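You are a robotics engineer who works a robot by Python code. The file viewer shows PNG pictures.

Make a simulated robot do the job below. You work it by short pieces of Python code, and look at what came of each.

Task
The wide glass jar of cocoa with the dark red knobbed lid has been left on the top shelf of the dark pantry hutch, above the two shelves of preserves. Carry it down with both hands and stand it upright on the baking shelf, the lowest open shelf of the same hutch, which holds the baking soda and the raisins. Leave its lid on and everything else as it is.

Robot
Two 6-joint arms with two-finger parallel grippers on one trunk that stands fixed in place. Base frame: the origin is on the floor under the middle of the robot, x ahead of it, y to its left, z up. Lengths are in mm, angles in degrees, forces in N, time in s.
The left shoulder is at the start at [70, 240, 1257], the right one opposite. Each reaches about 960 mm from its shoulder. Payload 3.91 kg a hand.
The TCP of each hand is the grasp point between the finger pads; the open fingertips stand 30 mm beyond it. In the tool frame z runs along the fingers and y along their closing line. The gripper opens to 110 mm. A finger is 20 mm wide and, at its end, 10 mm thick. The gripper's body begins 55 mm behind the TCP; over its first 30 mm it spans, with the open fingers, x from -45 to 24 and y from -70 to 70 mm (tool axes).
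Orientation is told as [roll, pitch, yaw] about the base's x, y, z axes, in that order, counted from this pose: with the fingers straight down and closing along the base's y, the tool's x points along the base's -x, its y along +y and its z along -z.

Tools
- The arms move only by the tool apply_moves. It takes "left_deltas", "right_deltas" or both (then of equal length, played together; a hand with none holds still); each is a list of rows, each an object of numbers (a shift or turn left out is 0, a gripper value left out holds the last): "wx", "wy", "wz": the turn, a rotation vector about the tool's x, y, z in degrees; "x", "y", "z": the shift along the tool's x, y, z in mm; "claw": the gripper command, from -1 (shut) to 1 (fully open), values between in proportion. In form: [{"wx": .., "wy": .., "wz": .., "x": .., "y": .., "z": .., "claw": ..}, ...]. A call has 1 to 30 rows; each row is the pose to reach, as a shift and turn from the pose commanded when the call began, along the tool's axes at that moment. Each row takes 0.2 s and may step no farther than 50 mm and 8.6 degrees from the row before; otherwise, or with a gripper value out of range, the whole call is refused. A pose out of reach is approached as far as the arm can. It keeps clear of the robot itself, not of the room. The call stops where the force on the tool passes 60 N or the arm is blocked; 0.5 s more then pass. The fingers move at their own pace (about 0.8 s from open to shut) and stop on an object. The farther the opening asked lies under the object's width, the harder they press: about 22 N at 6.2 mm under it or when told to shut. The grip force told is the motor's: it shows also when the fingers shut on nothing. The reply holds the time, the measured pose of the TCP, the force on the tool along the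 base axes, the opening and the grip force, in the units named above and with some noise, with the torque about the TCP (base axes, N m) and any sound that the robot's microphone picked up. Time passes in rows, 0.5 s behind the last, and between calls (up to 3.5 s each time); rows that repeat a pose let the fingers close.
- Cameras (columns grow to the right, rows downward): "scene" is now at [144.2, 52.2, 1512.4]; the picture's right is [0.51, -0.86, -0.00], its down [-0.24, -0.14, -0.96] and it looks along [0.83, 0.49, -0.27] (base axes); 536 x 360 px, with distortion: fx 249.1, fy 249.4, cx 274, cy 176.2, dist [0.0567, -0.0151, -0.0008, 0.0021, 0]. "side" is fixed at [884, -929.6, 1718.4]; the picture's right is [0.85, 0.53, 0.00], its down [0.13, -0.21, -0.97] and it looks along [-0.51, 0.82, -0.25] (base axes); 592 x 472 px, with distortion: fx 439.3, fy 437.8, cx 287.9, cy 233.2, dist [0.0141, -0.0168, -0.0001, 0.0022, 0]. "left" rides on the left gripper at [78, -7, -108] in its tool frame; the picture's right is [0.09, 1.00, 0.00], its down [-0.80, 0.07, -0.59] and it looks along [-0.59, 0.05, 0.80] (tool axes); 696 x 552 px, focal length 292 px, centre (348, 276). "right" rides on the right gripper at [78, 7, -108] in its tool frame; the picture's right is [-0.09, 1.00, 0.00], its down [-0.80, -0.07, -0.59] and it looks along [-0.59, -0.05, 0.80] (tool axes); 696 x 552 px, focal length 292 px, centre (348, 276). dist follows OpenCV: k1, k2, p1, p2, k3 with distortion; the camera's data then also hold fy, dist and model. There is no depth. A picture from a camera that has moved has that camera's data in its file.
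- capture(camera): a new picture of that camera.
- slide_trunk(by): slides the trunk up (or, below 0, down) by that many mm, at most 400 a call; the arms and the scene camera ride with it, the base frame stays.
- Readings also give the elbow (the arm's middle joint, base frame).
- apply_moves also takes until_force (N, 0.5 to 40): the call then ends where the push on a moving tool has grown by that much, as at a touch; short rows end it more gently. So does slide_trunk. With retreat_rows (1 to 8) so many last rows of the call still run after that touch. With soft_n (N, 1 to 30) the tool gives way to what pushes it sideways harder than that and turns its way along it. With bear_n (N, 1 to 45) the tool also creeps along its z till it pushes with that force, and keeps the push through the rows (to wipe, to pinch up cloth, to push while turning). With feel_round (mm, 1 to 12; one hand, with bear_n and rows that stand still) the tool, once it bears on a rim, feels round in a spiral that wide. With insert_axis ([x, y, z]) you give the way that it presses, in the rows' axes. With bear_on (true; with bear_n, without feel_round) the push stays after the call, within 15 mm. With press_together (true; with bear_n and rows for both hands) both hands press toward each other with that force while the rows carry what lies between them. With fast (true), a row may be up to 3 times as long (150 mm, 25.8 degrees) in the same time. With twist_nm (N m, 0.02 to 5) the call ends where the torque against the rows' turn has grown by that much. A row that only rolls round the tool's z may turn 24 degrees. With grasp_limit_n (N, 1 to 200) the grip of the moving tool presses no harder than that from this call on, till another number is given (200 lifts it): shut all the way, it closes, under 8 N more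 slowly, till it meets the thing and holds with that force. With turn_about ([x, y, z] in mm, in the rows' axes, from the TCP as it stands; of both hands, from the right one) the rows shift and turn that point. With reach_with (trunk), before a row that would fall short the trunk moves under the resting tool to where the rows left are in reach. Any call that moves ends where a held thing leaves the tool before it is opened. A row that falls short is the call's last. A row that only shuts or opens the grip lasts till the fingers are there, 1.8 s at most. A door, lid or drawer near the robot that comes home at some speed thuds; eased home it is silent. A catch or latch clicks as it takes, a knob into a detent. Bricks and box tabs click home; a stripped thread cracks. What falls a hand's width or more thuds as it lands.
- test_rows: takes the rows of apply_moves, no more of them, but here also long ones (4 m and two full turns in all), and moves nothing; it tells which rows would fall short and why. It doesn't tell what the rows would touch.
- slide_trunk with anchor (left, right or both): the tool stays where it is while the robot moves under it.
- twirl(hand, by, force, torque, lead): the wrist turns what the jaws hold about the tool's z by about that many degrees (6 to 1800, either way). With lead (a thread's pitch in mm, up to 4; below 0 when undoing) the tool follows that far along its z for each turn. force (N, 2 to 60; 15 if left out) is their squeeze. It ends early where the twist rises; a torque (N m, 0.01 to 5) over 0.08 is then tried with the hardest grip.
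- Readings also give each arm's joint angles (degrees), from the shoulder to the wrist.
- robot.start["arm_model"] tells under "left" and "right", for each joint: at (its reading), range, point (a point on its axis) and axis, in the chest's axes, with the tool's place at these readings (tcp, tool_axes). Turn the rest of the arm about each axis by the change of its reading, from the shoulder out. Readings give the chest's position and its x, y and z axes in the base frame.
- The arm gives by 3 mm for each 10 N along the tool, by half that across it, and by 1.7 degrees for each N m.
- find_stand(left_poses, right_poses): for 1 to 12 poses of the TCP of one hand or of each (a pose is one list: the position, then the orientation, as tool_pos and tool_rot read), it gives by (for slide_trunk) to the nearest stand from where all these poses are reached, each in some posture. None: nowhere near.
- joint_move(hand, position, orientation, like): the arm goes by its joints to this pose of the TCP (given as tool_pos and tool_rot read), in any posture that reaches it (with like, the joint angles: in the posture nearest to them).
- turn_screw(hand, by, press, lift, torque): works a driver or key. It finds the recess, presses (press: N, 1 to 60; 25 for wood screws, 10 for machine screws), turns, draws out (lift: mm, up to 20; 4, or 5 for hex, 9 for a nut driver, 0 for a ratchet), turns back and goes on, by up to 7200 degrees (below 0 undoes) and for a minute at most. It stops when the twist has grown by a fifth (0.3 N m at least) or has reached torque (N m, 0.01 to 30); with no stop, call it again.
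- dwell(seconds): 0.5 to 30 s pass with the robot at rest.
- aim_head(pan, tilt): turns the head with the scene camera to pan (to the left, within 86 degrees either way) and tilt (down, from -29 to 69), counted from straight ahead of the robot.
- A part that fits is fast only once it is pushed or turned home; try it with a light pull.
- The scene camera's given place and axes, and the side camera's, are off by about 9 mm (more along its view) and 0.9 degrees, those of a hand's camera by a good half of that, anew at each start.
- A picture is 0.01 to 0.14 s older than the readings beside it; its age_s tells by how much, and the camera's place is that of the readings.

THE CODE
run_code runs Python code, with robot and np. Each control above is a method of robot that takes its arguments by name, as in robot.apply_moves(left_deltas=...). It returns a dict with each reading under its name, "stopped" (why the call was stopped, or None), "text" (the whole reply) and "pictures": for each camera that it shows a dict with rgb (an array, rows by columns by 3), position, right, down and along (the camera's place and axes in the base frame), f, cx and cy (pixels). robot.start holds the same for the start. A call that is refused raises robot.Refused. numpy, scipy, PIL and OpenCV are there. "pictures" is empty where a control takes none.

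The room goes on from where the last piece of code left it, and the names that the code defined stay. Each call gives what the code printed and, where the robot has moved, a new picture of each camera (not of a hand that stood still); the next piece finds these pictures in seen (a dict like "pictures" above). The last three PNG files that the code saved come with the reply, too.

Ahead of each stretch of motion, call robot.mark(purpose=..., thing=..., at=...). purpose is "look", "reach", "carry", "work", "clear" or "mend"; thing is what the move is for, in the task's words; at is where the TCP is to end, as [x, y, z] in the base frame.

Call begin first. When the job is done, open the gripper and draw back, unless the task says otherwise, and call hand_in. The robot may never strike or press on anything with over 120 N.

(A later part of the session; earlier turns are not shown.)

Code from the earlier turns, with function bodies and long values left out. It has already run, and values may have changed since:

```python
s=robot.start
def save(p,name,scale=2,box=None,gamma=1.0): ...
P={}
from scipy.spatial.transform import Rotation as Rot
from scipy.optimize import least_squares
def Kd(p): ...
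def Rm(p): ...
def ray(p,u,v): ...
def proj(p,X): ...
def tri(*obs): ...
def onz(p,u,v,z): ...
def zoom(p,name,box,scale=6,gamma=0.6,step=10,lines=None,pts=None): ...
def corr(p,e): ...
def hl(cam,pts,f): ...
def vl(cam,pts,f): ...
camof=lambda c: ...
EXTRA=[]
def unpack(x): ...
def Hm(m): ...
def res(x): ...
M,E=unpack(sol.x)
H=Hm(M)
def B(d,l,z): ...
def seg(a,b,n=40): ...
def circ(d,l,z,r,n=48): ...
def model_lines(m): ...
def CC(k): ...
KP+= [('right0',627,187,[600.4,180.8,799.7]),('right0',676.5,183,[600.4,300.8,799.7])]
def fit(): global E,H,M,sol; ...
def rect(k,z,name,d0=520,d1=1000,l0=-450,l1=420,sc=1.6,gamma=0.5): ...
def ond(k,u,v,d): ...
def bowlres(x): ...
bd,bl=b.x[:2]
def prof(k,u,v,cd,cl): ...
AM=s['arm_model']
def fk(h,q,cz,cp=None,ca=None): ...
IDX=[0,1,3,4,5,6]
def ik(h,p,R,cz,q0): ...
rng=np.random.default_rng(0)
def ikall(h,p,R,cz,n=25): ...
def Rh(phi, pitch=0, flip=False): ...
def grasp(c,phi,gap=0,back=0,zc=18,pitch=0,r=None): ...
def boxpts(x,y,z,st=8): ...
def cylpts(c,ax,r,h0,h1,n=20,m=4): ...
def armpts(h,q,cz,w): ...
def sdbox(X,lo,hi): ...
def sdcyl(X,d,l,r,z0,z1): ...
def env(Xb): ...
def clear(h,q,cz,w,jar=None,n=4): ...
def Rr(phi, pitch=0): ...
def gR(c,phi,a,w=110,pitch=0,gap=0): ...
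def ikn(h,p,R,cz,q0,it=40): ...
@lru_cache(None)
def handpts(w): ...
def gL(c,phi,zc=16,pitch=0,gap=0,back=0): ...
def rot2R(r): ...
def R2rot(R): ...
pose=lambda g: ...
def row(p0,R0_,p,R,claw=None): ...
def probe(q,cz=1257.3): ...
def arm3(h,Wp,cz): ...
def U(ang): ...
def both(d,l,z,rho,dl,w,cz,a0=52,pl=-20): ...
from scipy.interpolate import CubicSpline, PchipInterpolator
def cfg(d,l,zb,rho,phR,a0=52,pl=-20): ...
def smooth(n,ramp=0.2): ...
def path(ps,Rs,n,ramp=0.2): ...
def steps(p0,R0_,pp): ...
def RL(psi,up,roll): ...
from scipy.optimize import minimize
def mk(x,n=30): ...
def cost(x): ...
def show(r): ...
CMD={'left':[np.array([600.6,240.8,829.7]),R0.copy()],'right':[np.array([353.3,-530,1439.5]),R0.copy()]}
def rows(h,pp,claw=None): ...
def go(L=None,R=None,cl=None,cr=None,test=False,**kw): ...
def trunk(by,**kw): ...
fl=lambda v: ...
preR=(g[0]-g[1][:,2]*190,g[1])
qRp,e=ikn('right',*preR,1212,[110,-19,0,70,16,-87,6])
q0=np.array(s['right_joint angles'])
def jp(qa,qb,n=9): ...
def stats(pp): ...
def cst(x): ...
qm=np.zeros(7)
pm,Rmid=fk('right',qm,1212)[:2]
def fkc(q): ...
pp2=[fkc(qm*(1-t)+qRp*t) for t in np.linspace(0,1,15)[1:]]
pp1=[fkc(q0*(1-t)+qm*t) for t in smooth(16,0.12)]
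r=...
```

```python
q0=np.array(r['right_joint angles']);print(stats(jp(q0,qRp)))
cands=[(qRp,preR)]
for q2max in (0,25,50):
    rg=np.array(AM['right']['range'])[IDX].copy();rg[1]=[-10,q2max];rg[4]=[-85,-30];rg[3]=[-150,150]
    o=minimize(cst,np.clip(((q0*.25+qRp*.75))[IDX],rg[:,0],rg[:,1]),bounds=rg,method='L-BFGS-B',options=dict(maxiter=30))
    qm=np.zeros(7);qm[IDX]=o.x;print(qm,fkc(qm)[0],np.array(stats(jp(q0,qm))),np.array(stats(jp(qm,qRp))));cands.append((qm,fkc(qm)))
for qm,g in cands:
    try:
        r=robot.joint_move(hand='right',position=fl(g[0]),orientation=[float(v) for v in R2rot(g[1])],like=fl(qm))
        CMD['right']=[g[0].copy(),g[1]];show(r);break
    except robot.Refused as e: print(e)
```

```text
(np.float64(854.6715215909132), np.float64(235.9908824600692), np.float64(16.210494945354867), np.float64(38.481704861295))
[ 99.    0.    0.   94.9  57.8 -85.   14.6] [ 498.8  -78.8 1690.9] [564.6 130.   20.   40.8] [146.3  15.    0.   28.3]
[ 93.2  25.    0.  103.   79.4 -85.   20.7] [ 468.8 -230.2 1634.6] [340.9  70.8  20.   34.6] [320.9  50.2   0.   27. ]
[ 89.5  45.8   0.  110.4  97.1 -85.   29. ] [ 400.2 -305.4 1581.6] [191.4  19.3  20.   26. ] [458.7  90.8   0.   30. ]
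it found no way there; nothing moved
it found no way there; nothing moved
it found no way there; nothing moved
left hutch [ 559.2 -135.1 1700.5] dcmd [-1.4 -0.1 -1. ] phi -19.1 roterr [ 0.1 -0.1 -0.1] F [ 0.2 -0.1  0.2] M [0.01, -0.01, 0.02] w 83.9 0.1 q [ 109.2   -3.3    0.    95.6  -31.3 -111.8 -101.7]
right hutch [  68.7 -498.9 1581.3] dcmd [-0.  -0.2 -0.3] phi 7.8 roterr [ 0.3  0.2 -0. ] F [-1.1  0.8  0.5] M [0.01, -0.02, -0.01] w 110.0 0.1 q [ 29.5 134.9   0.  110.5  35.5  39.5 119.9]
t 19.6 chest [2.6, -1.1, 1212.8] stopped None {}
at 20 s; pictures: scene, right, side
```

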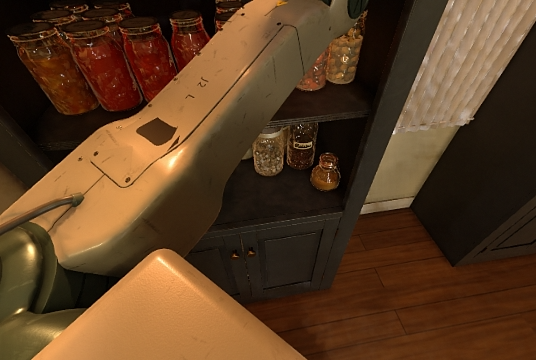

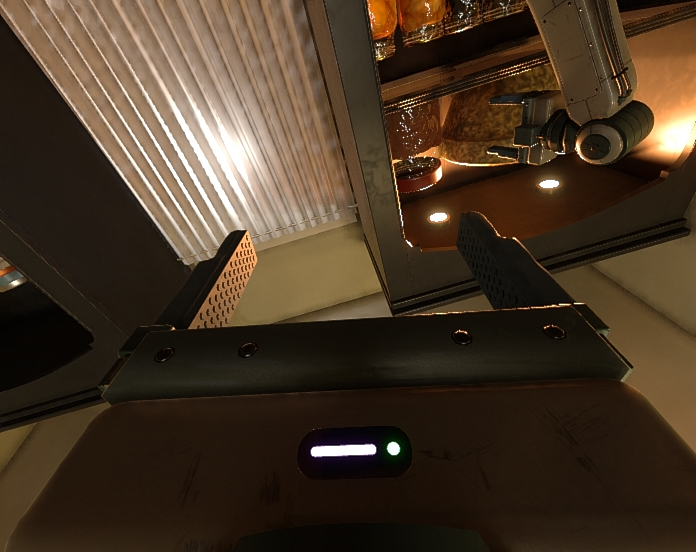

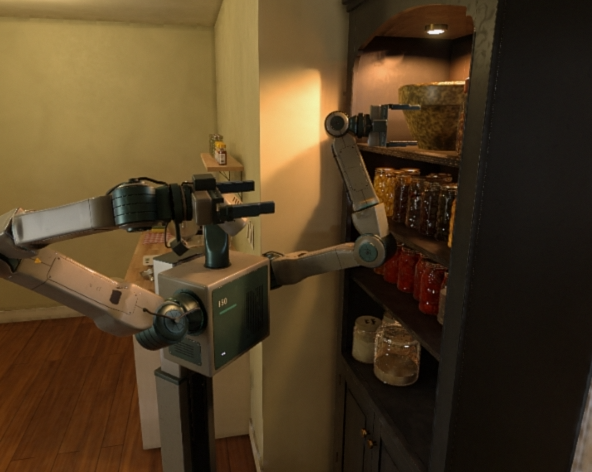

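```python
P['right2']=seen['right']
q0=np.array(r['right_joint angles']);print(np.array(stats(jp(q0,qRp))))
def wstats(pp): return stats([(p-190*R[:,2],R) for p,R in pp])
C_=[(0,qRp,preR,0,0)]
for _ in range(1500):
    q=np.array([rng.uniform(40,110),rng.uniform(-10,24),0,rng.uniform(70,130),rng.uniform(0,80),rng.uniform(-95,-25),rng.uniform(-10,60)])
    pa=jp(q0,q,7);a=stats(pa);w=wstats(pa)
    if a[1]>170 or a[2]>40 or (H@pa[-1][0])[0]>430: continue
    b=stats(jp(q,qRp,3));C_.append((a[0]+b[0]+2*(a[3]+b[3]),q,fkc(q),a[1:3],w[1:3]))
C_.sort(key=lambda c:c[0]);print(len(C_))
robot.mark(purpose="reach",thing="wide glass jar of cocoa",at=fl(preR[0]))
for i,(cs,qm,g,a,w) in enumerate(C_[:6]+C_[6:200:8]):
    try:
        r=robot.joint_move(hand='right',position=fl(g[0]),orientation=[float(v) for v in R2rot(g[1])],like=fl(qm))
        CMD['right']=[g[0].copy(),g[1]];print('OK',round(cs),qm,g[0],np.array(a),np.array(w));show(r);break
    except robot.Refused as e: print(round(cs),qm,g[0],np.array(a),np.array(w),e)
```

```text
[1180.4  330.6    0.   164.7]
300
0 [108.5 -18.8   0.   75.4  16.8 -91.2   6.5] [ 577.4   37.5 1713.5] 0 0 it found no way there; nothing moved
919 [ 77.3  20.3   0.  129.5  40.4 -65.9  19.5] [ 435.6 -219.6 1595.9] [85.2  0. ] [118.4  28.2] it found no way there; nothing moved
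928 [ 62.1   2.3   0.  130.   14.9 -42.3  17.4] [ 478.4 -214.1 1557.7] [115.2  26.9] [153.8  22.2] it found no way there; nothing moved
940 [ 75.9  15.8   0.  124.9  45.6 -51.9  11.9] [ 438.9 -201.1 1617.6] [90.2  0. ] [132.5  37.1] it found no way there; nothing moved
942 [ 82.7  -0.2   0.  129.   19.4 -60.4  22.2] [ 390.5 -183.3 1658.7] [70.8  0. ] [142.2  53.6] it found no way there; nothing moved
946 [ 62.3  -8.2   0.  129.8  33.9 -47.5  10. ] [ 461.7 -132.8 1551.9] [128.4  37.3] [173.3  35.3] it found no way there; nothing moved
948 [ 72.1  16.1   0.  124.4  31.5 -30.3  37.6] [ 421.1 -245.8 1635.3] [80.2  0. ] [135.3  31. ] it found no way there; nothing moved
962 [ 68.8   4.4   0.  127.4  54.  -38.3  11.3] [ 409.3 -157.1 1594.3] [75.1 25. ] [152.4  33.5] it found no way there; nothing moved
978 [ 51.8  20.3   0.  129.5  15.3 -26.3  55.9] [ 492.3 -270.4 1508.4] [92.1  5.8] [120.7   0.4] it found no way there; nothing moved
992 [ 79.2  22.1   0.  124.1  59.7 -40.9  45.6] [ 378.8 -213.  1645.7] [86.5  0. ] [120.5  37.8] it found no way there; nothing moved
1003 [ 63.6  12.7   0.  124.   20.1 -25.5  -7.4] [ 472.9 -253.8 1587.1] [105.7  28.5] [143.7  18. ] it found no way there; nothing moved
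1014 [ 59.3  -7.2   0.  127.2  53.9 -41.6   9.2] [ 457.3 -115.  1537.5] [142.9  36.4] [176.6  31.6] it found no way there; nothing moved
1019 [ 80.1  16.3   0.  121.2  68.9 -41.8  14.3] [ 380.9 -183.6 1648.9] [85.5  0. ] [131.3  48.6] it found no way there; nothing moved
1028 [ 70.7   1.3   0.  116.5  59.2 -36.2  14.8] [ 477.8 -148.4 1614.5] [135.   17.8] [173.9  50.7] it found no way there; nothing moved
1041 [ 95.8   7.2   0.  124.6  31.  -78.6  53.2] [ 364.  -185.8 1694.3] [133.7   0. ] [99.3 77.7] it found no way there; nothing moved
1054 [ 84.1  -3.2   0.  113.7  22.7 -33.8  34.1] [ 430.4 -181.2 1719.9] [128.8   0. ] [163.6  90.2] it found no way there; nothing moved
1058 [ 78.   20.5   0.  119.4  66.8 -50.6  57.8] [ 437.1 -197.4 1622. ] [103.   0.] [130.2  43.1] it found no way there; nothing moved
1065 [ 75.1  21.5   0.  114.1  10.4 -46.2  49.9] [ 530.8 -344.6 1640.4] [140.   0.] [138.8  40.3] it found no way there; nothing moved
1068 [ 68.2  11.6   0.  115.7   8.6 -51.6  40.9] [ 589.9 -288.5 1568.4] [160.7  11.6] [157.2  32.6] it found no way there; nothing moved
1074 [ 58.4  -5.2   0.  128.1  69.8 -33.8  23.4] [ 418.5 -127.9 1541. ] [127.6  35.2] [171.1  26.5] it found no way there; nothing moved
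1080 [ 58.4  23.8   0.  126.   25.  -69.5  45.7] [ 581.7 -294.  1451.9] [141.4   0. ] [120.2   5.8] it found no way there; nothing moved
1092 [ 76.5   4.3   0.  125.5  74.7 -57.1   8.2] [ 368.7 -100.  1586.4] [74.5 15. ] [149.4  47.9] it found no way there; nothing moved
1101 [ 84.2  22.9   0.  118.4   0.6 -57.6  25.8] [ 443.  -373.2 1689.3] [108.1   0. ] [116.8  53.1] it found no way there; nothing moved
1107 [ 82.2  19.    0.  111.3  72.2 -38.2  42.7] [ 436.  -223.2 1682. ] [160.9   0. ] [137.7  61.6] it found no way there; nothing moved
1113 [ 88.8  23.9   0.  119.   18.  -88.8  13.8] [ 476.5 -351.1 1640.1] [155.2   0. ] [99.6 60.8] it found no way there; nothing moved
1118 [ 89.1   7.4   0.  125.6  67.4 -60.6  34.4] [ 309.  -114.8 1645.9] [83.7  0. ] [119.6  65. ] it found no way there; nothing moved
1124 [ 77.2  -5.2   0.  115.7  62.2 -43.6  36.3] [ 430.5  -99.4 1647. ] [119.7   0. ] [179.2  72.4] it found no way there; nothing moved
1137 [ 87.4  -8.7   0.  118.   47.9 -36.9  13.9] [ 332.3 -117.  1718.3] [98.  0.] [156.5  97.7] it found no way there; nothing moved
1145 [ 61.2  17.5   0.  108.8  16.3 -33.3  27.8] [ 641.1 -317.9 1525.9] [160.2   2.1] [156.1  13.4] it found no way there; nothing moved
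1152 [ 43.3   9.3   0.  118.1  59.3 -27.8   6. ] [ 602.2 -199.1 1401. ] [168.9   0. ] [154.7   0. ] it found no way there; nothing moved
1168 [104.7  12.3   0.  118.5  52.9 -90.2   1.8] [ 337.1 -166.8 1696.2] [167.9   0. ] [65.1 68.1] it found no way there; nothing moved
at 20 s; pictures: scene, side
```

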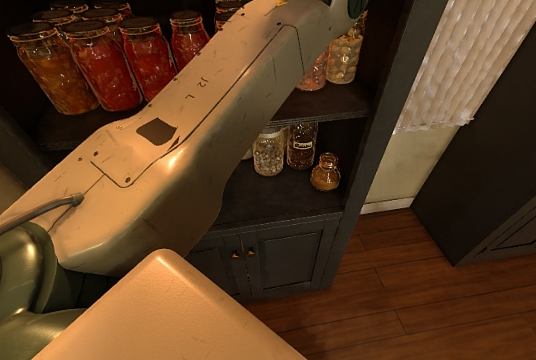

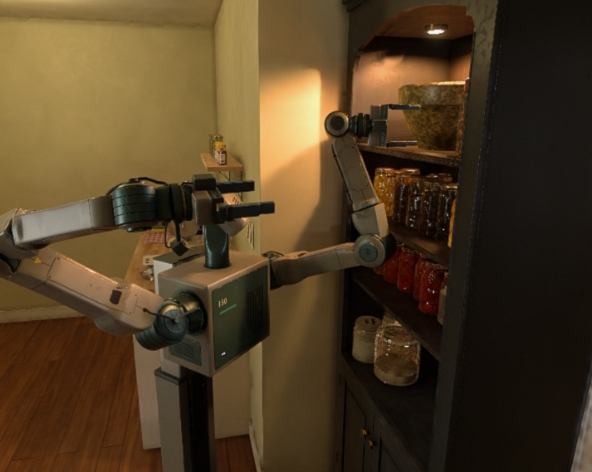

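```python
robot.mark(purpose="look",thing="free space for the right elbow",at=fl(CMD['right'][0]))
r=robot.aim_head(pan=-86,tilt=25)
P['rside']=robot.capture(camera='scene')['pictures']['scene']
zoom(CC('rside'),'a.png',(0,0,536,360),2.5,gamma=0.6,step=0,pts=[[80,-700,1212],[80,-700,0],[-50,-700,0]])
```

```text
at 22 s; pictures: scene, side, a.png
```

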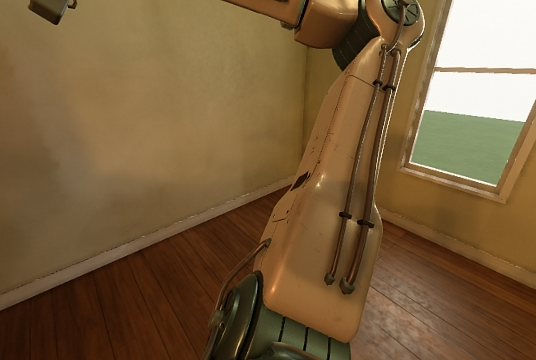

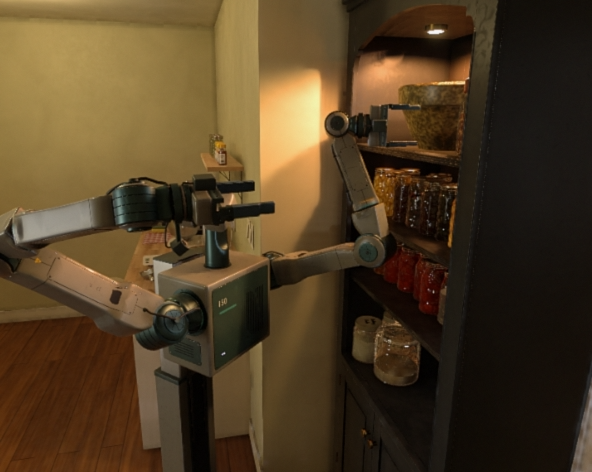

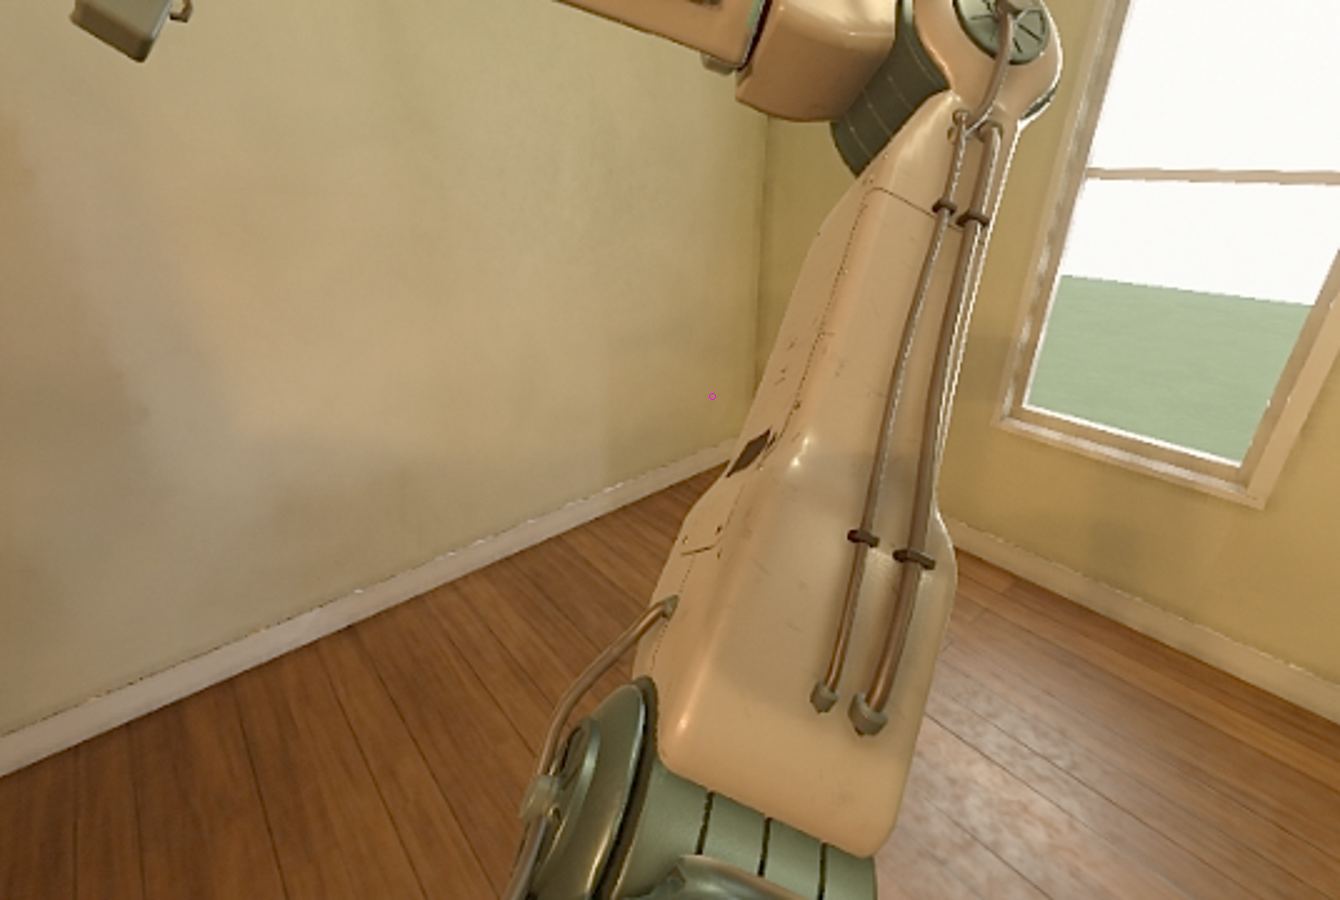

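```python
q0=np.array(r['right_joint angles']);off=np.array(r['right_tool_pos'])-fkc(q0)[0];print(off)
Q=np.array([q0,[55,108,0,120,32,32,103],[58,90,0,123,30,27,90],[58,72,0,125,28,22,77],[66,45,0,126,26,15,60]])
tt=np.r_[0,np.cumsum(np.linalg.norm(np.diff(Q,axis=0),axis=1))];tt/=tt[-1]
qs=PchipInterpolator(tt,Q)(smooth(13,0.12))
pp=[]
for q in qs:
    p,R=fkc(q);pp.append((p+off+np.array([0,-5*np.exp(-((q[1]-90)/14)**2),0]),R));print(q,pp[-1][0],R[:,2])
print(steps(*CMD['right'],pp))
from scipy.spatial.transform import Slerp
def sim(h,q,pp,start,lam,its,err,wr=300):
    q=q.copy();prev=start
    for p,R in pp:
        for t in(.5,1):
            pt=prev[0]*(1-t)+p*t-off+err;Rt=Slerp([0,1],Rot.from_matrix([prev[1],R]))(t).as_matrix()
            for _ in range(its):
                a,RR,pts,axs=fk(h,q,1212)
                e=np.r_[pt-a,wr*Rot.from_matrix(Rt@RR.T).as_rotvec()]
                Jm=np.array([np.r_[np.cross(axs[i],a-pts[i]),wr*axs[i]] for i in IDX]).T
                dq=np.degrees(np.linalg.solve(Jm.T@Jm+lam**2*np.eye(6),Jm.T@e));q[IDX]+=dq*min(1,10/np.abs(dq).max())
        prev=(p,R)
    return q
for lam,its in((20,10),(50,5),(50,30),(100,3)):
    for ey in(-3,3):print(lam,its,ey,sim('right',q0,pp,CMD['right'],lam,its,np.array([0,ey,0])))
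go(R=pp,test=True)
```

```text
[ 3.8 -3.3 -2.8]
[ 33.2 132.6   0.  111.7  35.3  38.9 118.6] [ 378.4 -306.6 1591.2] [0.6 0.8 0.1]
[ 41.4 126.5   0.  114.3  34.4  37.2 115. ] [ 329.1 -309.2 1608.6] [0.5 0.8 0.2]
[ 48.1 120.    0.  116.7  33.5  35.3 110.9] [ 291.  -311.3 1616.7] [0.4 0.9 0.3]
[ 52.9 113.1   0.  118.8  32.6  33.4 106.4] [ 267.2 -313.3 1617.6] [0.3 0.9 0.4]
[ 55.6 105.8   0.  120.5  31.7  31.4 101.5] [ 259.5 -316.1 1613. ] [0.3 0.9 0.4]
[ 57.3  97.8   0.  121.9  30.8  29.2  95.7] [ 259.9 -320.5 1607.4] [0.2 0.8 0.5]
[ 58.   89.5   0.  123.1  29.9  26.9  89.7] [ 268.  -323.2 1600.3] [0.1 0.8 0.6]
[ 58.   81.4   0.  124.1  29.   24.6  83.7] [ 280.3 -321.1 1592. ] [0.  0.8 0.6]
[ 58.   73.3   0.  124.9  28.1  22.3  77.9] [ 292.9 -318.  1585.1] [-0.   0.7  0.7]
[ 58.7  65.    0.  125.4  27.4  20.1  72.4] [ 301.7 -316.1 1582.6] [-0.1  0.7  0.8]
[ 61.   56.7   0.  125.8  26.7  18.   67. ] [ 300.1 -313.4 1587.4] [-0.2  0.6  0.8]
[ 64.5  48.4   0.  126.   26.2  15.8  62. ] [ 291.5 -309.6 1597.5] [-0.3  0.5  0.8]
[ 66.  45.   0. 126.  26.  15.  60.] [ 287.  -307.7 1602.6] [-0.3  0.5  0.8]
(np.float64(52.36921696872116), np.float64(10.476919349820221))
20 10 -3 [ 65.7  45.8   0.  125.8  28.   15.6  58.5]
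20 10 3 [ 66.3  44.2   0.  126.2  23.8  14.4  61.7]
50 5 -3 [ 65.7  45.8   0.  125.8  28.   15.6  58.5]
50 5 3 [ 66.3  44.1   0.  126.2  23.8  14.4  61.7]
50 30 -3 [ 65.7  45.8   0.  125.8  28.   15.6  58.5]
50 30 3 [ 66.3  44.2   0.  126.2  23.8  14.4  61.7]
100 3 -3 [ 65.9  45.6   0.  125.7  27.   15.7  59.5]
100 3 3 [ 66.3  44.2   0.  126.2  23.8  14.4  61.7]
test: right hand would fall short: row 7 (row 7: the arm can't take that pose from this posture; short by 8.0 mm and 5.0 degrees; another posture of the arm reaches the last pose; with reach_with the robot looks for a place from which the rows are in reach)
at 22 s; pictures: scene, side
```

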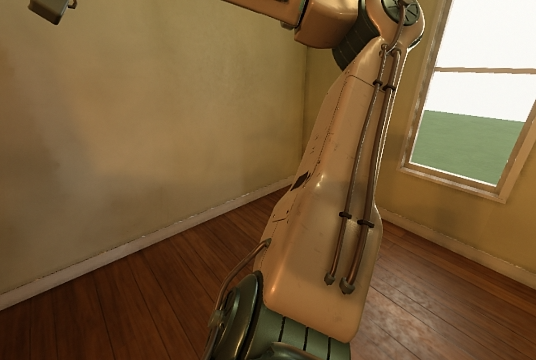

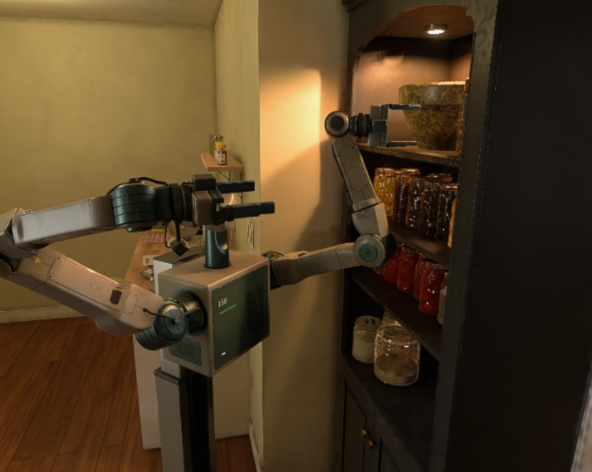

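```python
Q=np.array([q0,[50,110,0,119,33,32,104],[53,90,0,122,31,26,91],[53,72,0,123,29,20,79],[58,52,0,123,27,12,66]])
tt=np.r_[0,np.cumsum(np.linalg.norm(np.diff(Q,axis=0),axis=1))];tt/=tt[-1]
qs=PchipInterpolator(tt,Q)(smooth(16,0.12))
tail=[fkc(qs[-1]+np.array([3,-12,0,0,0,0,0])*k) for k in(1,2,3,4)]
def mkpp(k,ov): return [(fkc(q)[0]+off*k+np.array([0,-ov*np.exp(-((q[1]-90)/14)**2),0]),fkc(q)[1]) for q in qs]
for k,ov in[(0,-3),(0,-1.5),(0,0),(0,1.5),(0,3),(1,0),(1,1.5),(1,3)]:
    print(k,ov,end=' ');go(R=mkpp(k,ov)+tail,test=True)
print(steps(*CMD['right'],mkpp(0,0)),np.array(stats(jp(qs[-1],qRp))))
```

```text
0 -3 test: right hand would fall short: row 18, 19, 20 (row 18: joint 2, 5 at its end (1 is at the shoulder); short by 13.0 mm and 9.0 degrees; another posture of the arm reaches the last pose; with reach_with the robot looks for a place from which the rows are in reach)
0 -1.5 test: right hand would fall short: row 18, 19, 20 (row 18: joint 2, 5 at its end (1 is at the shoulder); short by 13.0 mm and 9.0 degrees; another posture of the arm reaches the last pose; with reach_with the robot looks for a place from which the rows are in reach)
0 0 test: right hand would fall short: row 18, 19, 20 (row 18: joint 2, 5 at its end (1 is at the shoulder); short by 13.0 mm and 9.0 degrees; another posture of the arm reaches the last pose; with reach_with the robot looks for a place from which the rows are in reach)
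0 1.5 test: every row is in reach
0 3 test: every row is in reach
1 0 test: every row is in reach
1 1.5 test: every row is in reach
1 3 test: every row is in reach
(np.float64(30.56355501936094), np.float64(7.2353918501711325)) [660.2 205.5   0.  111.2]
at 22 s; pictures: scene, side
```

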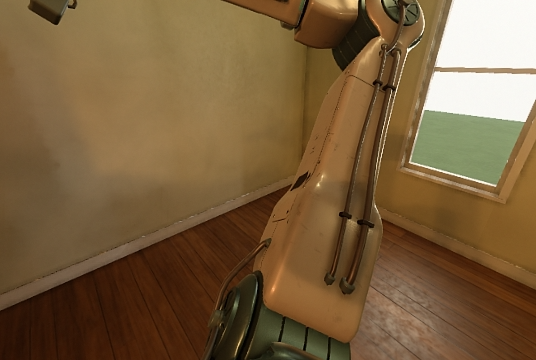

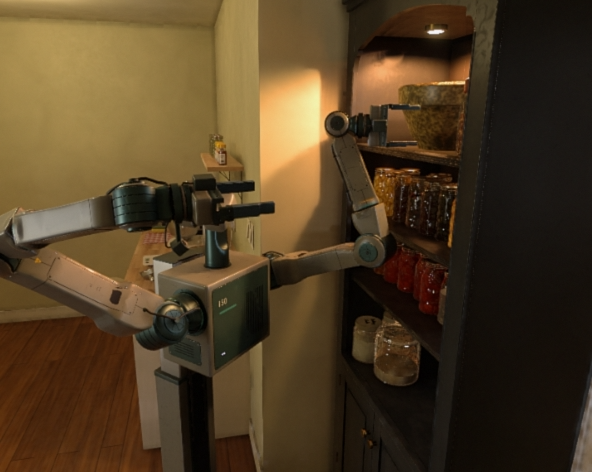

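```python
robot.mark(purpose="reach",thing="wide glass jar of cocoa",at=fl(preR[0]))
robot.aim_head(pan=22,tilt=-17)
r=go(R=mkpp(1,1.5))
```

```text
test: every row is in reach
left hutch [ 558.8 -134.9 1700.7] dcmd [-1.8  0.1 -0.8] phi -19.1 roterr [ 0.1 -0.1 -0.1] F [-0.2  0.4  0.8] M [-0.04, -0.01, 0.01] w 83.9 0.0 q [ 109.3   -3.3    0.    95.7  -31.3 -112.  -101.7]
right hutch [  23.9 -490.4 1582.5] dcmd [ 0.4  0.9 -0.4] phi 50.5 roterr [-0.1 -0.1  0.2] F [-0.3  0.7  0.3] M [-0.03, -0.0, -0.02] w 110.0 0.0 q [ 57.6  52.4   0.  123.1  28.6  12.6  64.5]
t 28.7 chest [3.9, -1.7, 1211.5] stopped None {"right joints allow a turn about the tool's z of": [110.0, -230.0]}
at 29 s; pictures: scene, right, side
```

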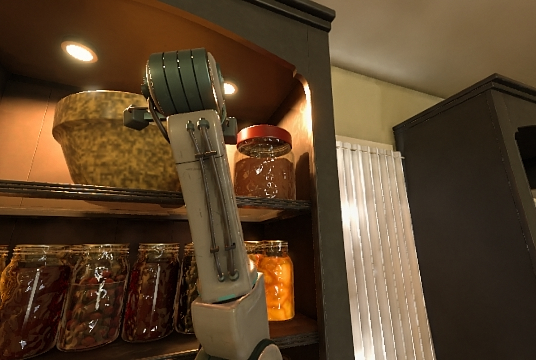

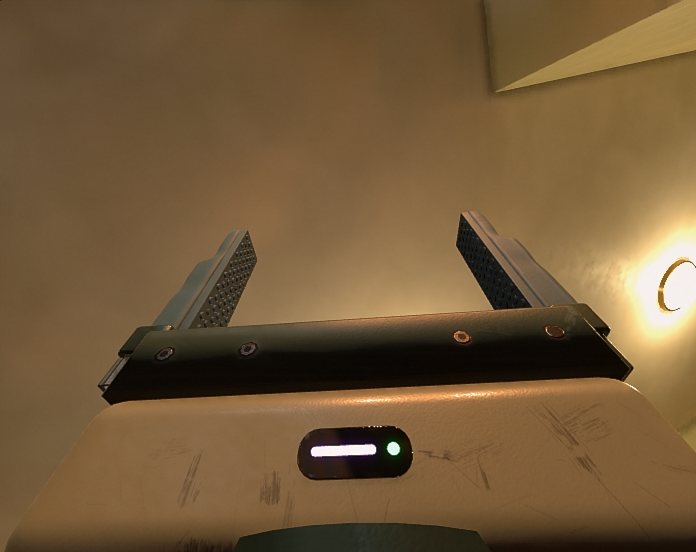

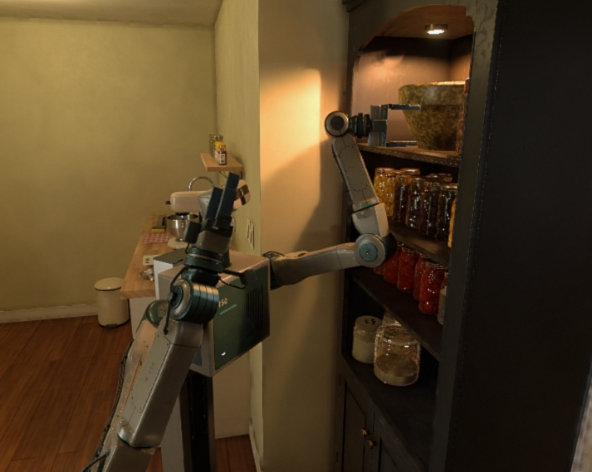

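```python
P['up1']=seen['scene']
q0=np.array(r['right_joint angles']);pc,Rc=fkc(q0);off=CMD['right'][0]-pc;Roff=CMD['right'][1]@Rc.T
dq=np.array([.18,-.22,0,0,0,-1,-.2])
pp1=[(fkc(q0+dq*k)[0]+off,Roff@fkc(q0+dq*k)[1]) for k in(3,10.3,18.3,26.3,33)]
q1_=q0+dq*33
mid=fkc((q1_+qRp)/2+np.array([3,-3,0,8,0,-3,0]))
pp2=path([pp1[-1][0],mid[0],preR[0]],[pp1[-1][1],mid[1],preR[1]],15,0.2)
print(steps(*CMD['right'],pp1+pp2));go(R=pp1+pp2,test=True)
r=go(R=pp1)
if r and r['right_joint angles'][5]<-10: r=go(R=pp2)
```

```text
(np.float64(40.413423691563835), np.float64(6.937182281112968))
test: every row is in reach
test: every row is in reach
left hutch [ 559.1 -135.5 1699.9] dcmd [-1.5 -0.4 -1.6] phi -19.1 roterr [ 0.1 -0.1 -0.1] F [0.2 0.2 0.5] M [0.0, 0.0, 0.03] w 83.9 0.2 q [ 109.4   -3.4    0.    95.7  -31.4 -112.  -101.8]
right hutch [  65.5 -555.9 1605.4] dcmd [-0.   0.2  1.3] phi -5.7 roterr [-0.2  0.   0.2] F [ 0.6 -0.8 -0.1] M [0.02, -0.01, 0.01] w 110.0 0.0 q [ 64.   45.    0.  122.9  29.6 -20.6  57. ]
t 30.1 chest [3.9, -1.3, 1212.0] stopped None {"right joints allow a turn about the tool's z of": [110.0, -230.0]}
test: every row is in reach
left hutch [ 561.1 -133.5 1699.6] dcmd [ 0.5  1.5 -1.9] phi -19.1 roterr [ 0.1 -0.1 -0.1] F [ 0.2 -0.4  0.5] M [-0.02, 0.01, -0.01] w 83.9 0.0 q [ 109.4   -3.4    0.    95.7  -31.4 -112.  -101.8]
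right hutch [ 437.9 -380.7 1711.7] dcmd [ 1.8 -0.5 -1.8] phi -10.0 roterr [-0.2  0.   0. ] F [-1.3 -0.9 -0.3] M [0.01, 0.01, -0.01] w 110.0 0.1 q [108.7 -19.1   0.   75.8  16.5 -91.5   6.5]
t 34.5 chest [3.7, 0.2, 1211.8] stopped None {"right joints allow a turn about the tool's z of": [160.0, -170.0]}
at 34 s; pictures: scene, right, side
```

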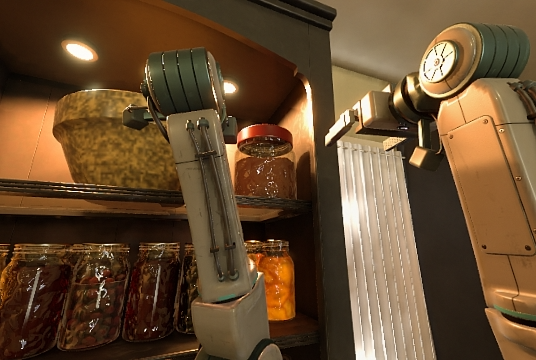

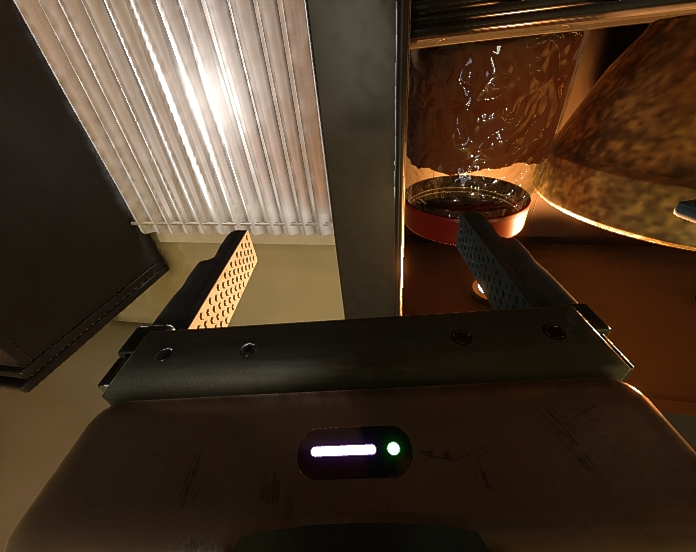

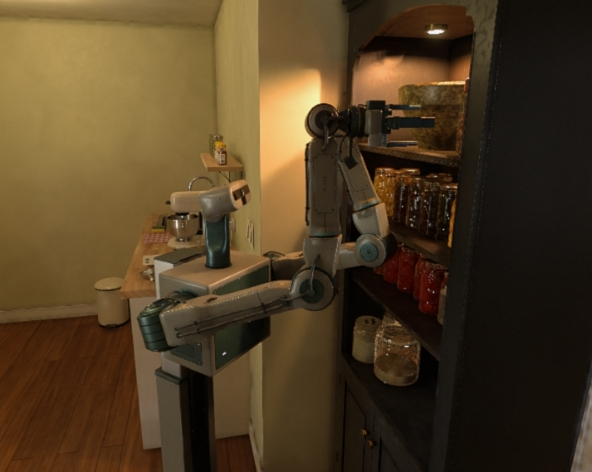

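```python
RD={'left0':s,'right0':s}
def cap(cam,key):
    c_=robot.capture(camera=cam);P[key]=c_['pictures'][cam];return c_
c_=cap('left','left3');print(c_.keys());cap('right','right3');cap('scene','up3');cap('side','side3')
def toolpose(key):
    h=camof(key);p=P[key];p0_=P[h+'0'];Rt0=rot2R(s[h+'_tool_rot'])
    Rt=Rm(p).T@Rm(p0_)@Rt0
    return np.array(p['position'])-Rt@np.array([78,-7 if h=='left' else 7,-108]),Rt
def fingerlines(key,w):
    p,R=toolpose(key);L=[]
    for sg in(1,-1):
        a,b=sg*w/2,sg*(w/2+10)
        L.append([p+R@np.array(v) for v in[(10,a,-30),(10,a,30),(-10,a,30),(-10,a,-30)]]);L.append([p+R@np.array(v) for v in[(10,a,30),(10,b,30),(10,b,5)]])
    return L
def jarlines(m):
    return [circ(m['jd'],m['jl'],m['z3']+h,m['jr']) for h in(15,60,120)]+[circ(bd,bl,1817.7,175,90),circ(bd,bl,1759,172,90)]
zoom(CC('right3'),'a.png',(200,0,696,330),2.8,gamma=0.55,step=20,lines=model_lines(M)+fingerlines('right3',110)+jarlines(M))
zoom(CC('left3'),'b.png',(120,60,560,340),3.2,gamma=0.7,step=20,lines=model_lines(M)+fingerlines('left3',84)+jarlines(M))
zoom(CC('up3'),'c.png',(100,30,330,230),5.5,gamma=0.6,step=20,lines=model_lines(M),pts=[P['left3']['position']])
```

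```text
dict_keys(['stopped', 'text', 'taken', 'pictures'])
at 34 s; pictures: a.png, b.png, c.png
```

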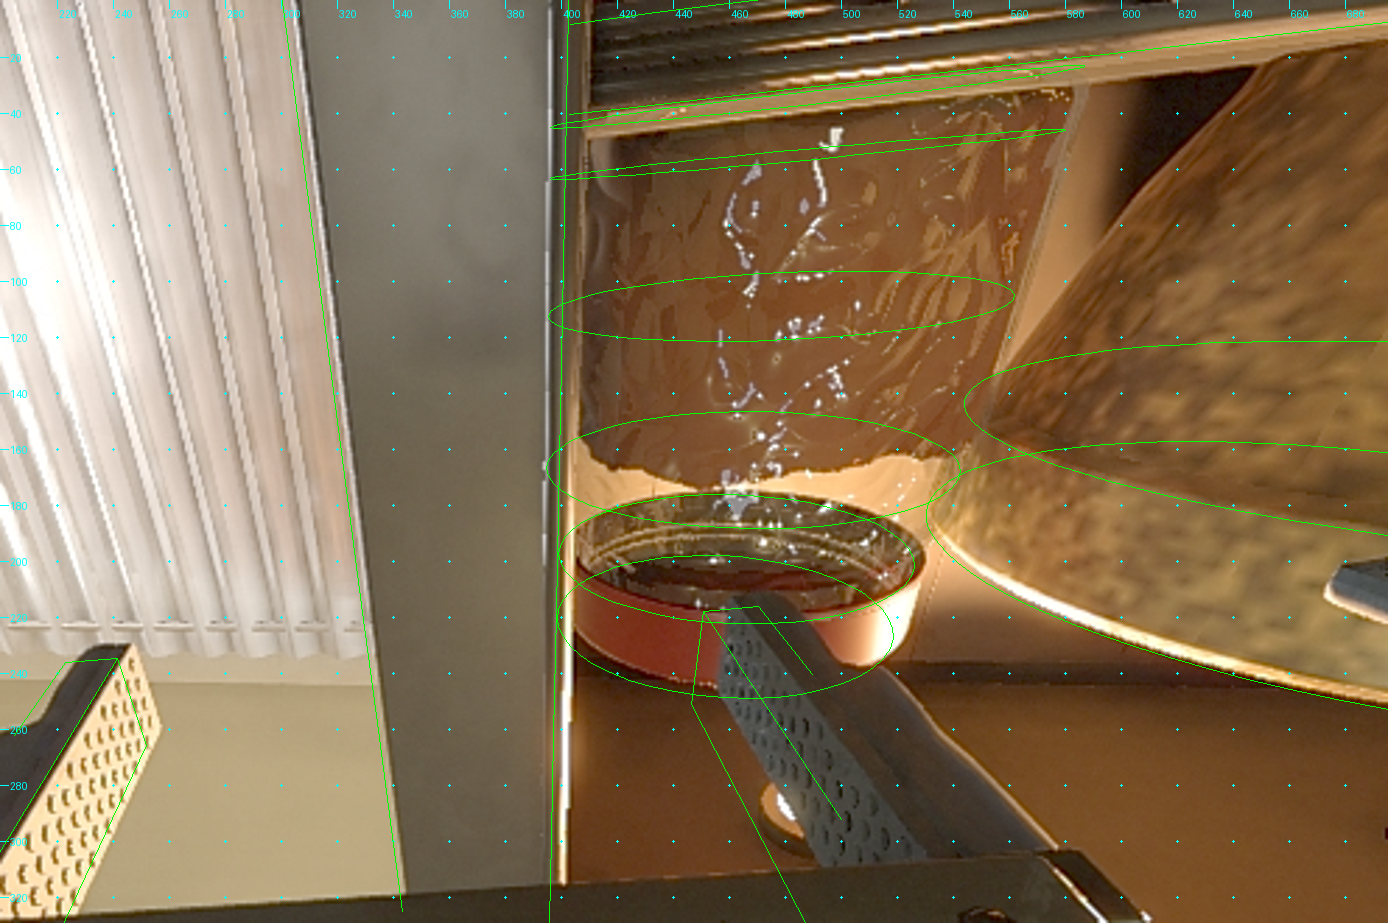

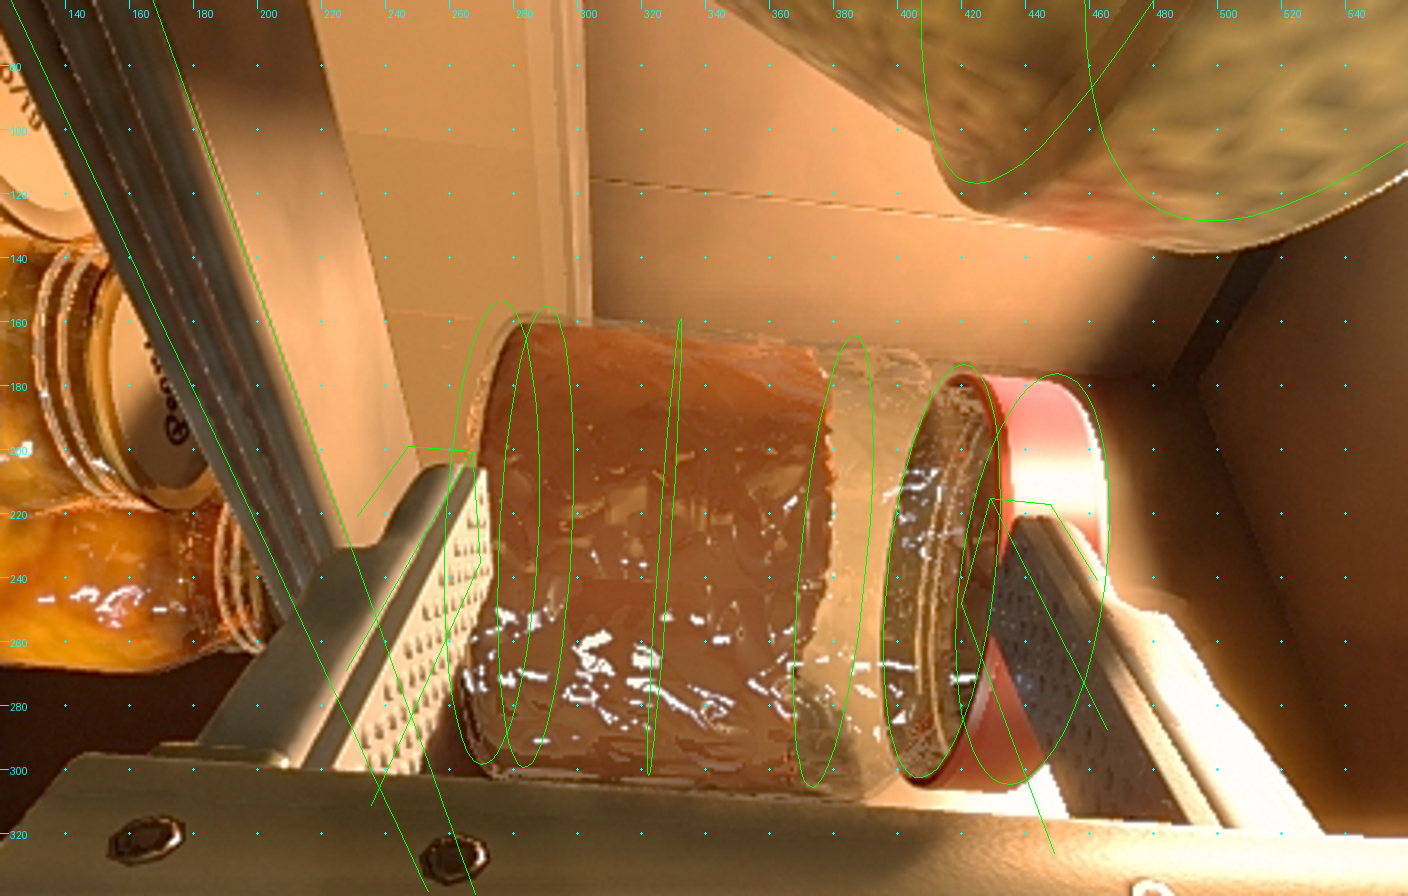

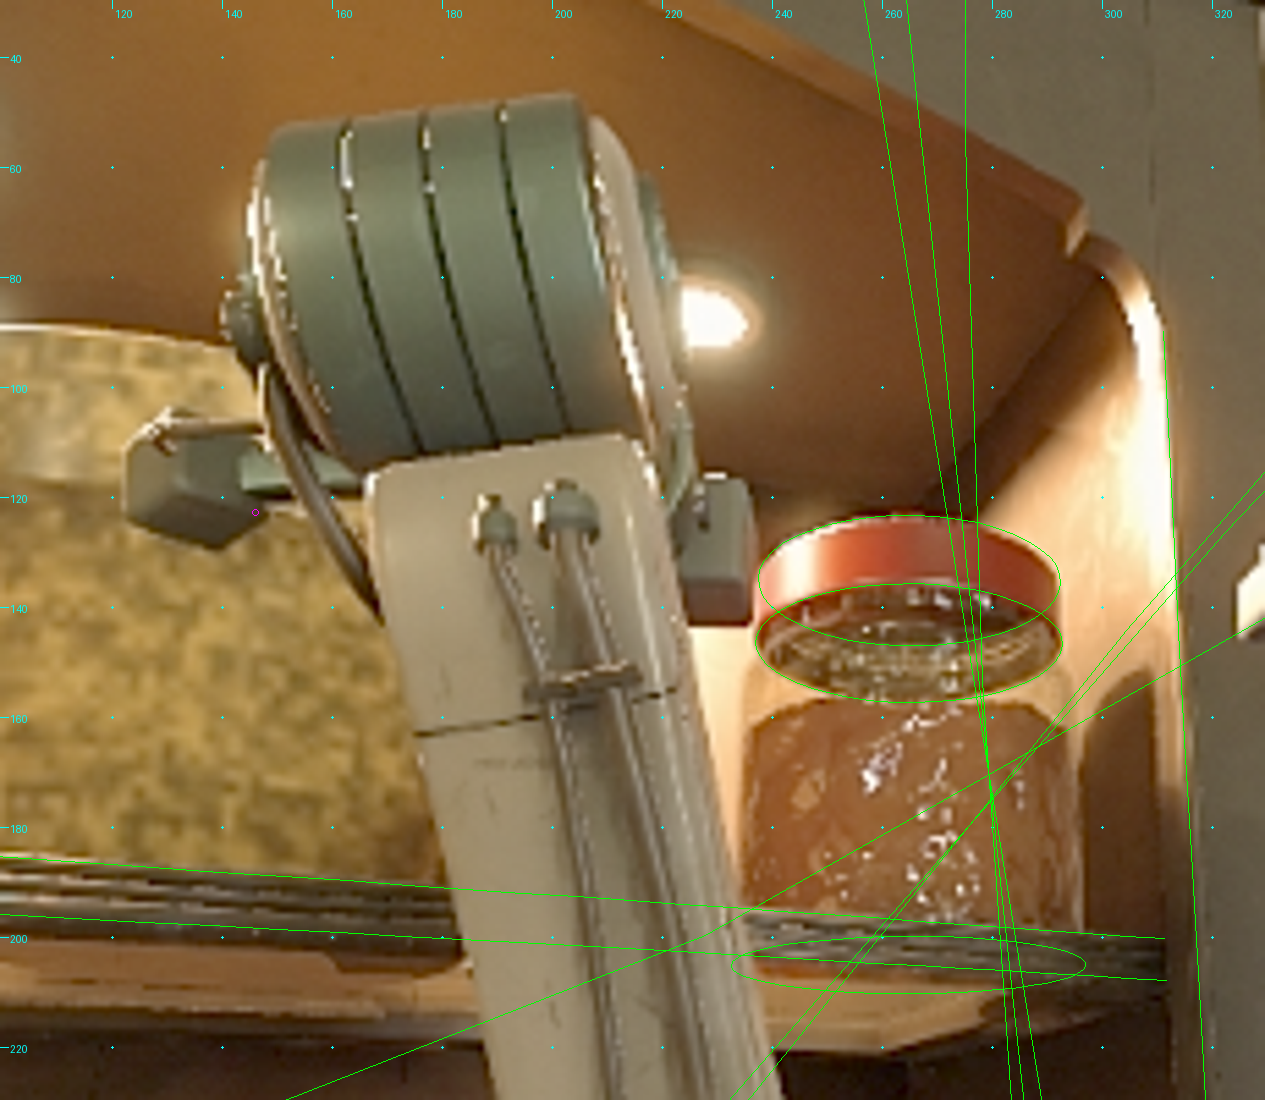

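```python
def addF(key,w,uv):
    p,R=toolpose(key)
    for (x,y),q in zip([(9.3,-w/2),(-9.3,-w/2),(9.3,w/2),(-9.3,w/2)],uv): KP.append((key,q[0],q[1],p+R@np.array([x,y,30])))
addF('right3',110,[(246.5,230),(257,259),(459.5,214.5),(456,245)])
addF('right0',110,[(246.5,230),(257,259),(459.5,214.5),(456,245)])
addF('left3',83.9,[(271,206),(274,238),(436.5,222.5),(428,253)])
addF('left0',109.9,[(245,205),(247.5,237),(461,224),(450,253)])
vl('right3',[(306,3),(324,150),(344,316)],lambda m:(m['df'],m['lo'],0))
vl('right3',[(397.3,10),(395.3,190)],lambda m:(m['df'],m['lr'],0))
vl('right3',[(409.5,20),(401.5,312)],lambda m:(m['df']+m['tf'],m['lr'],0))
vl('right3',[(587,33),(566,100)],lambda m:(m['jd'],m['jl'],m['jr']))
vl('right3',[(529,203)],lambda m:(m['jd'],m['jl'],m['lidr']))
vl('left3',[(300,157.5),(390,166)],lambda m:(m['jd'],m['jl'],m['jr']))
vl('left3',[(435,177)],lambda m:(m['jd'],m['jl'],m['lidr']))
vl('left3',[(420,305.5)],lambda m:(m['jd'],m['jl'],-m['lidr']))
hl('left3',[(121,73),(165,160),(212,253)],lambda m:(m['ds'],m['z3']-m['tk']))
hl('left3',[(168,60),(201,163),(224,230)],lambda m:(m['ds'],m['z3']))
def cdist(C,H,key,d,l,z,r,pts):
    t=np.linspace(0,2*np.pi,721);uv=proj(C[key],np.stack([d+r*np.cos(t),l+r*np.sin(t),z+0*t],1)@H);out=[]
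    for q in pts:
        i=np.nanargmin(np.linalg.norm(uv[:-1]-q,axis=1));e=uv[i+1]-uv[i];v=np.array(q)-uv[i];out.append((e[0]*v[1]-e[1]*v[0])/np.linalg.norm(e))
    return out
EXTRA.append(lambda m,H,C:cdist(C,H,'right3',m['jd'],m['jl'],m['lz0'],m['lidr'],[(455,216.8),(460,175)])+cdist(C,H,'left3',m['jd'],m['jl'],m['lz0'],m['lidr'],[(395.3,265),(435,215)]))
EXTRA.append(lambda m,H,C:[(m['ds']-m['df']-m['tf'])/2])
fit()
Cc={k:CC(k) for k in P}
def bowlres(x):
    d,l,r,z,r2,z2_=x
    return cdist(Cc,H,'up',d,l,z,r,[(97,122),(110,112.8),(140,108.3),(180,111.5),(210,120.5),(235,133.5),(244,142)])+[proj(Cc['side0'],circ(d,l,z,r,700))[:,0].min()-398]+cdist(Cc,H,'left3',d,l,z,r,[(497,138),(530,130),(558,114)])+cdist(Cc,H,'right3',d,l,z,r,[(534,188),(580,218),(640,238),(690,249)])+cdist(Cc,H,'left3',d,l,z2_,r2,[(425,125.5),(450,112),(470,90)])+cdist(Cc,H,'up',d,l,z2_,r2,[(95,147),(140,137.5),(190,141),(225,151)])
b=least_squares(bowlres,[795,7,175,1818,172,1759]);print(b.x,b.fun);bd,bl=b.x[:2]
print([prof('left3',u,v,bd,bl) for u,v in [(350,60),(380,82),(409,103)]],[prof('right3',u,v,bd,bl) for u,v in [(647,25),(600,74),(570,110)]],[prof('side0',u,v,bd,bl) for u,v in [(401,108),(405,122),(411,137)]])
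print('jar',[prof('left3',u,v,M['jd'],M['jl']) for u,v in [(283,156.5),(400,167),(408,169.5),(414,174)]])
```

```text
{'th': ((44.8), (0.2)), 'df': ((581.5), (1.9)), 'ds': ((604.3), (2.0)), 'tf': ((21.6), (1.4)), 'lr': ((-364.5), (2.4)), 'lo': ((-428.9), (2.1)), 'll': ((350.4), (4.8)), 'z0': ((723.2), (2.9)), 'z1': ((1098.5), (2.9)), 'z2': ((1363.8), (1.9)), 'z3': ((1624.4), (1.0)), 'tk': ((17.2), (0.7)), 'jd': ((713.4), (2.2)), 'jl': ((-291.3), (2.5)), 'jr': ((81.7), (0.8)), 'lidr': ((75.5), (0.8)), 'lz0': ((1783.7), (1.3)), 'lz1': ((1817.6), (3.0))}
{'scene': array([-1. , -0.1,  0.4, -2.6,  0.2, -8.6]), 'side': array([-0.3, -0.1, -0.2, -7. , -2.8,  5.7]), 'left': array([-0.7,  0.2, -0.4, -2.6,  3.1,  3.9]), 'right': array([ 0.2,  0.3, -0.2, -3.5,  2.5,  1.1])}
8.292819621807391
[ 792.5    3.3  176.3 1814.2  174.  1756.3] [ 0.  -0.7 -1.  -0.9  0.7  1.7  0.4 -0.4 -1.8 -0.   1.9  0.9 -0.1 -1.  -1.  -0.1  0.2 -0.2  0.4  0.2 -0.5  0.4]
[(1693, 137), (1718, 148), (1742, 160)] [(1631, 104), (1677, 133), (1718, 153)] [(1752, 162), (1709, 146), (1661, 124)]
jar [(1630, 81), (1757, 82), (1766, 80), (1774, 76)]
at 34 s; pictures: none, as the robot has not moved
```

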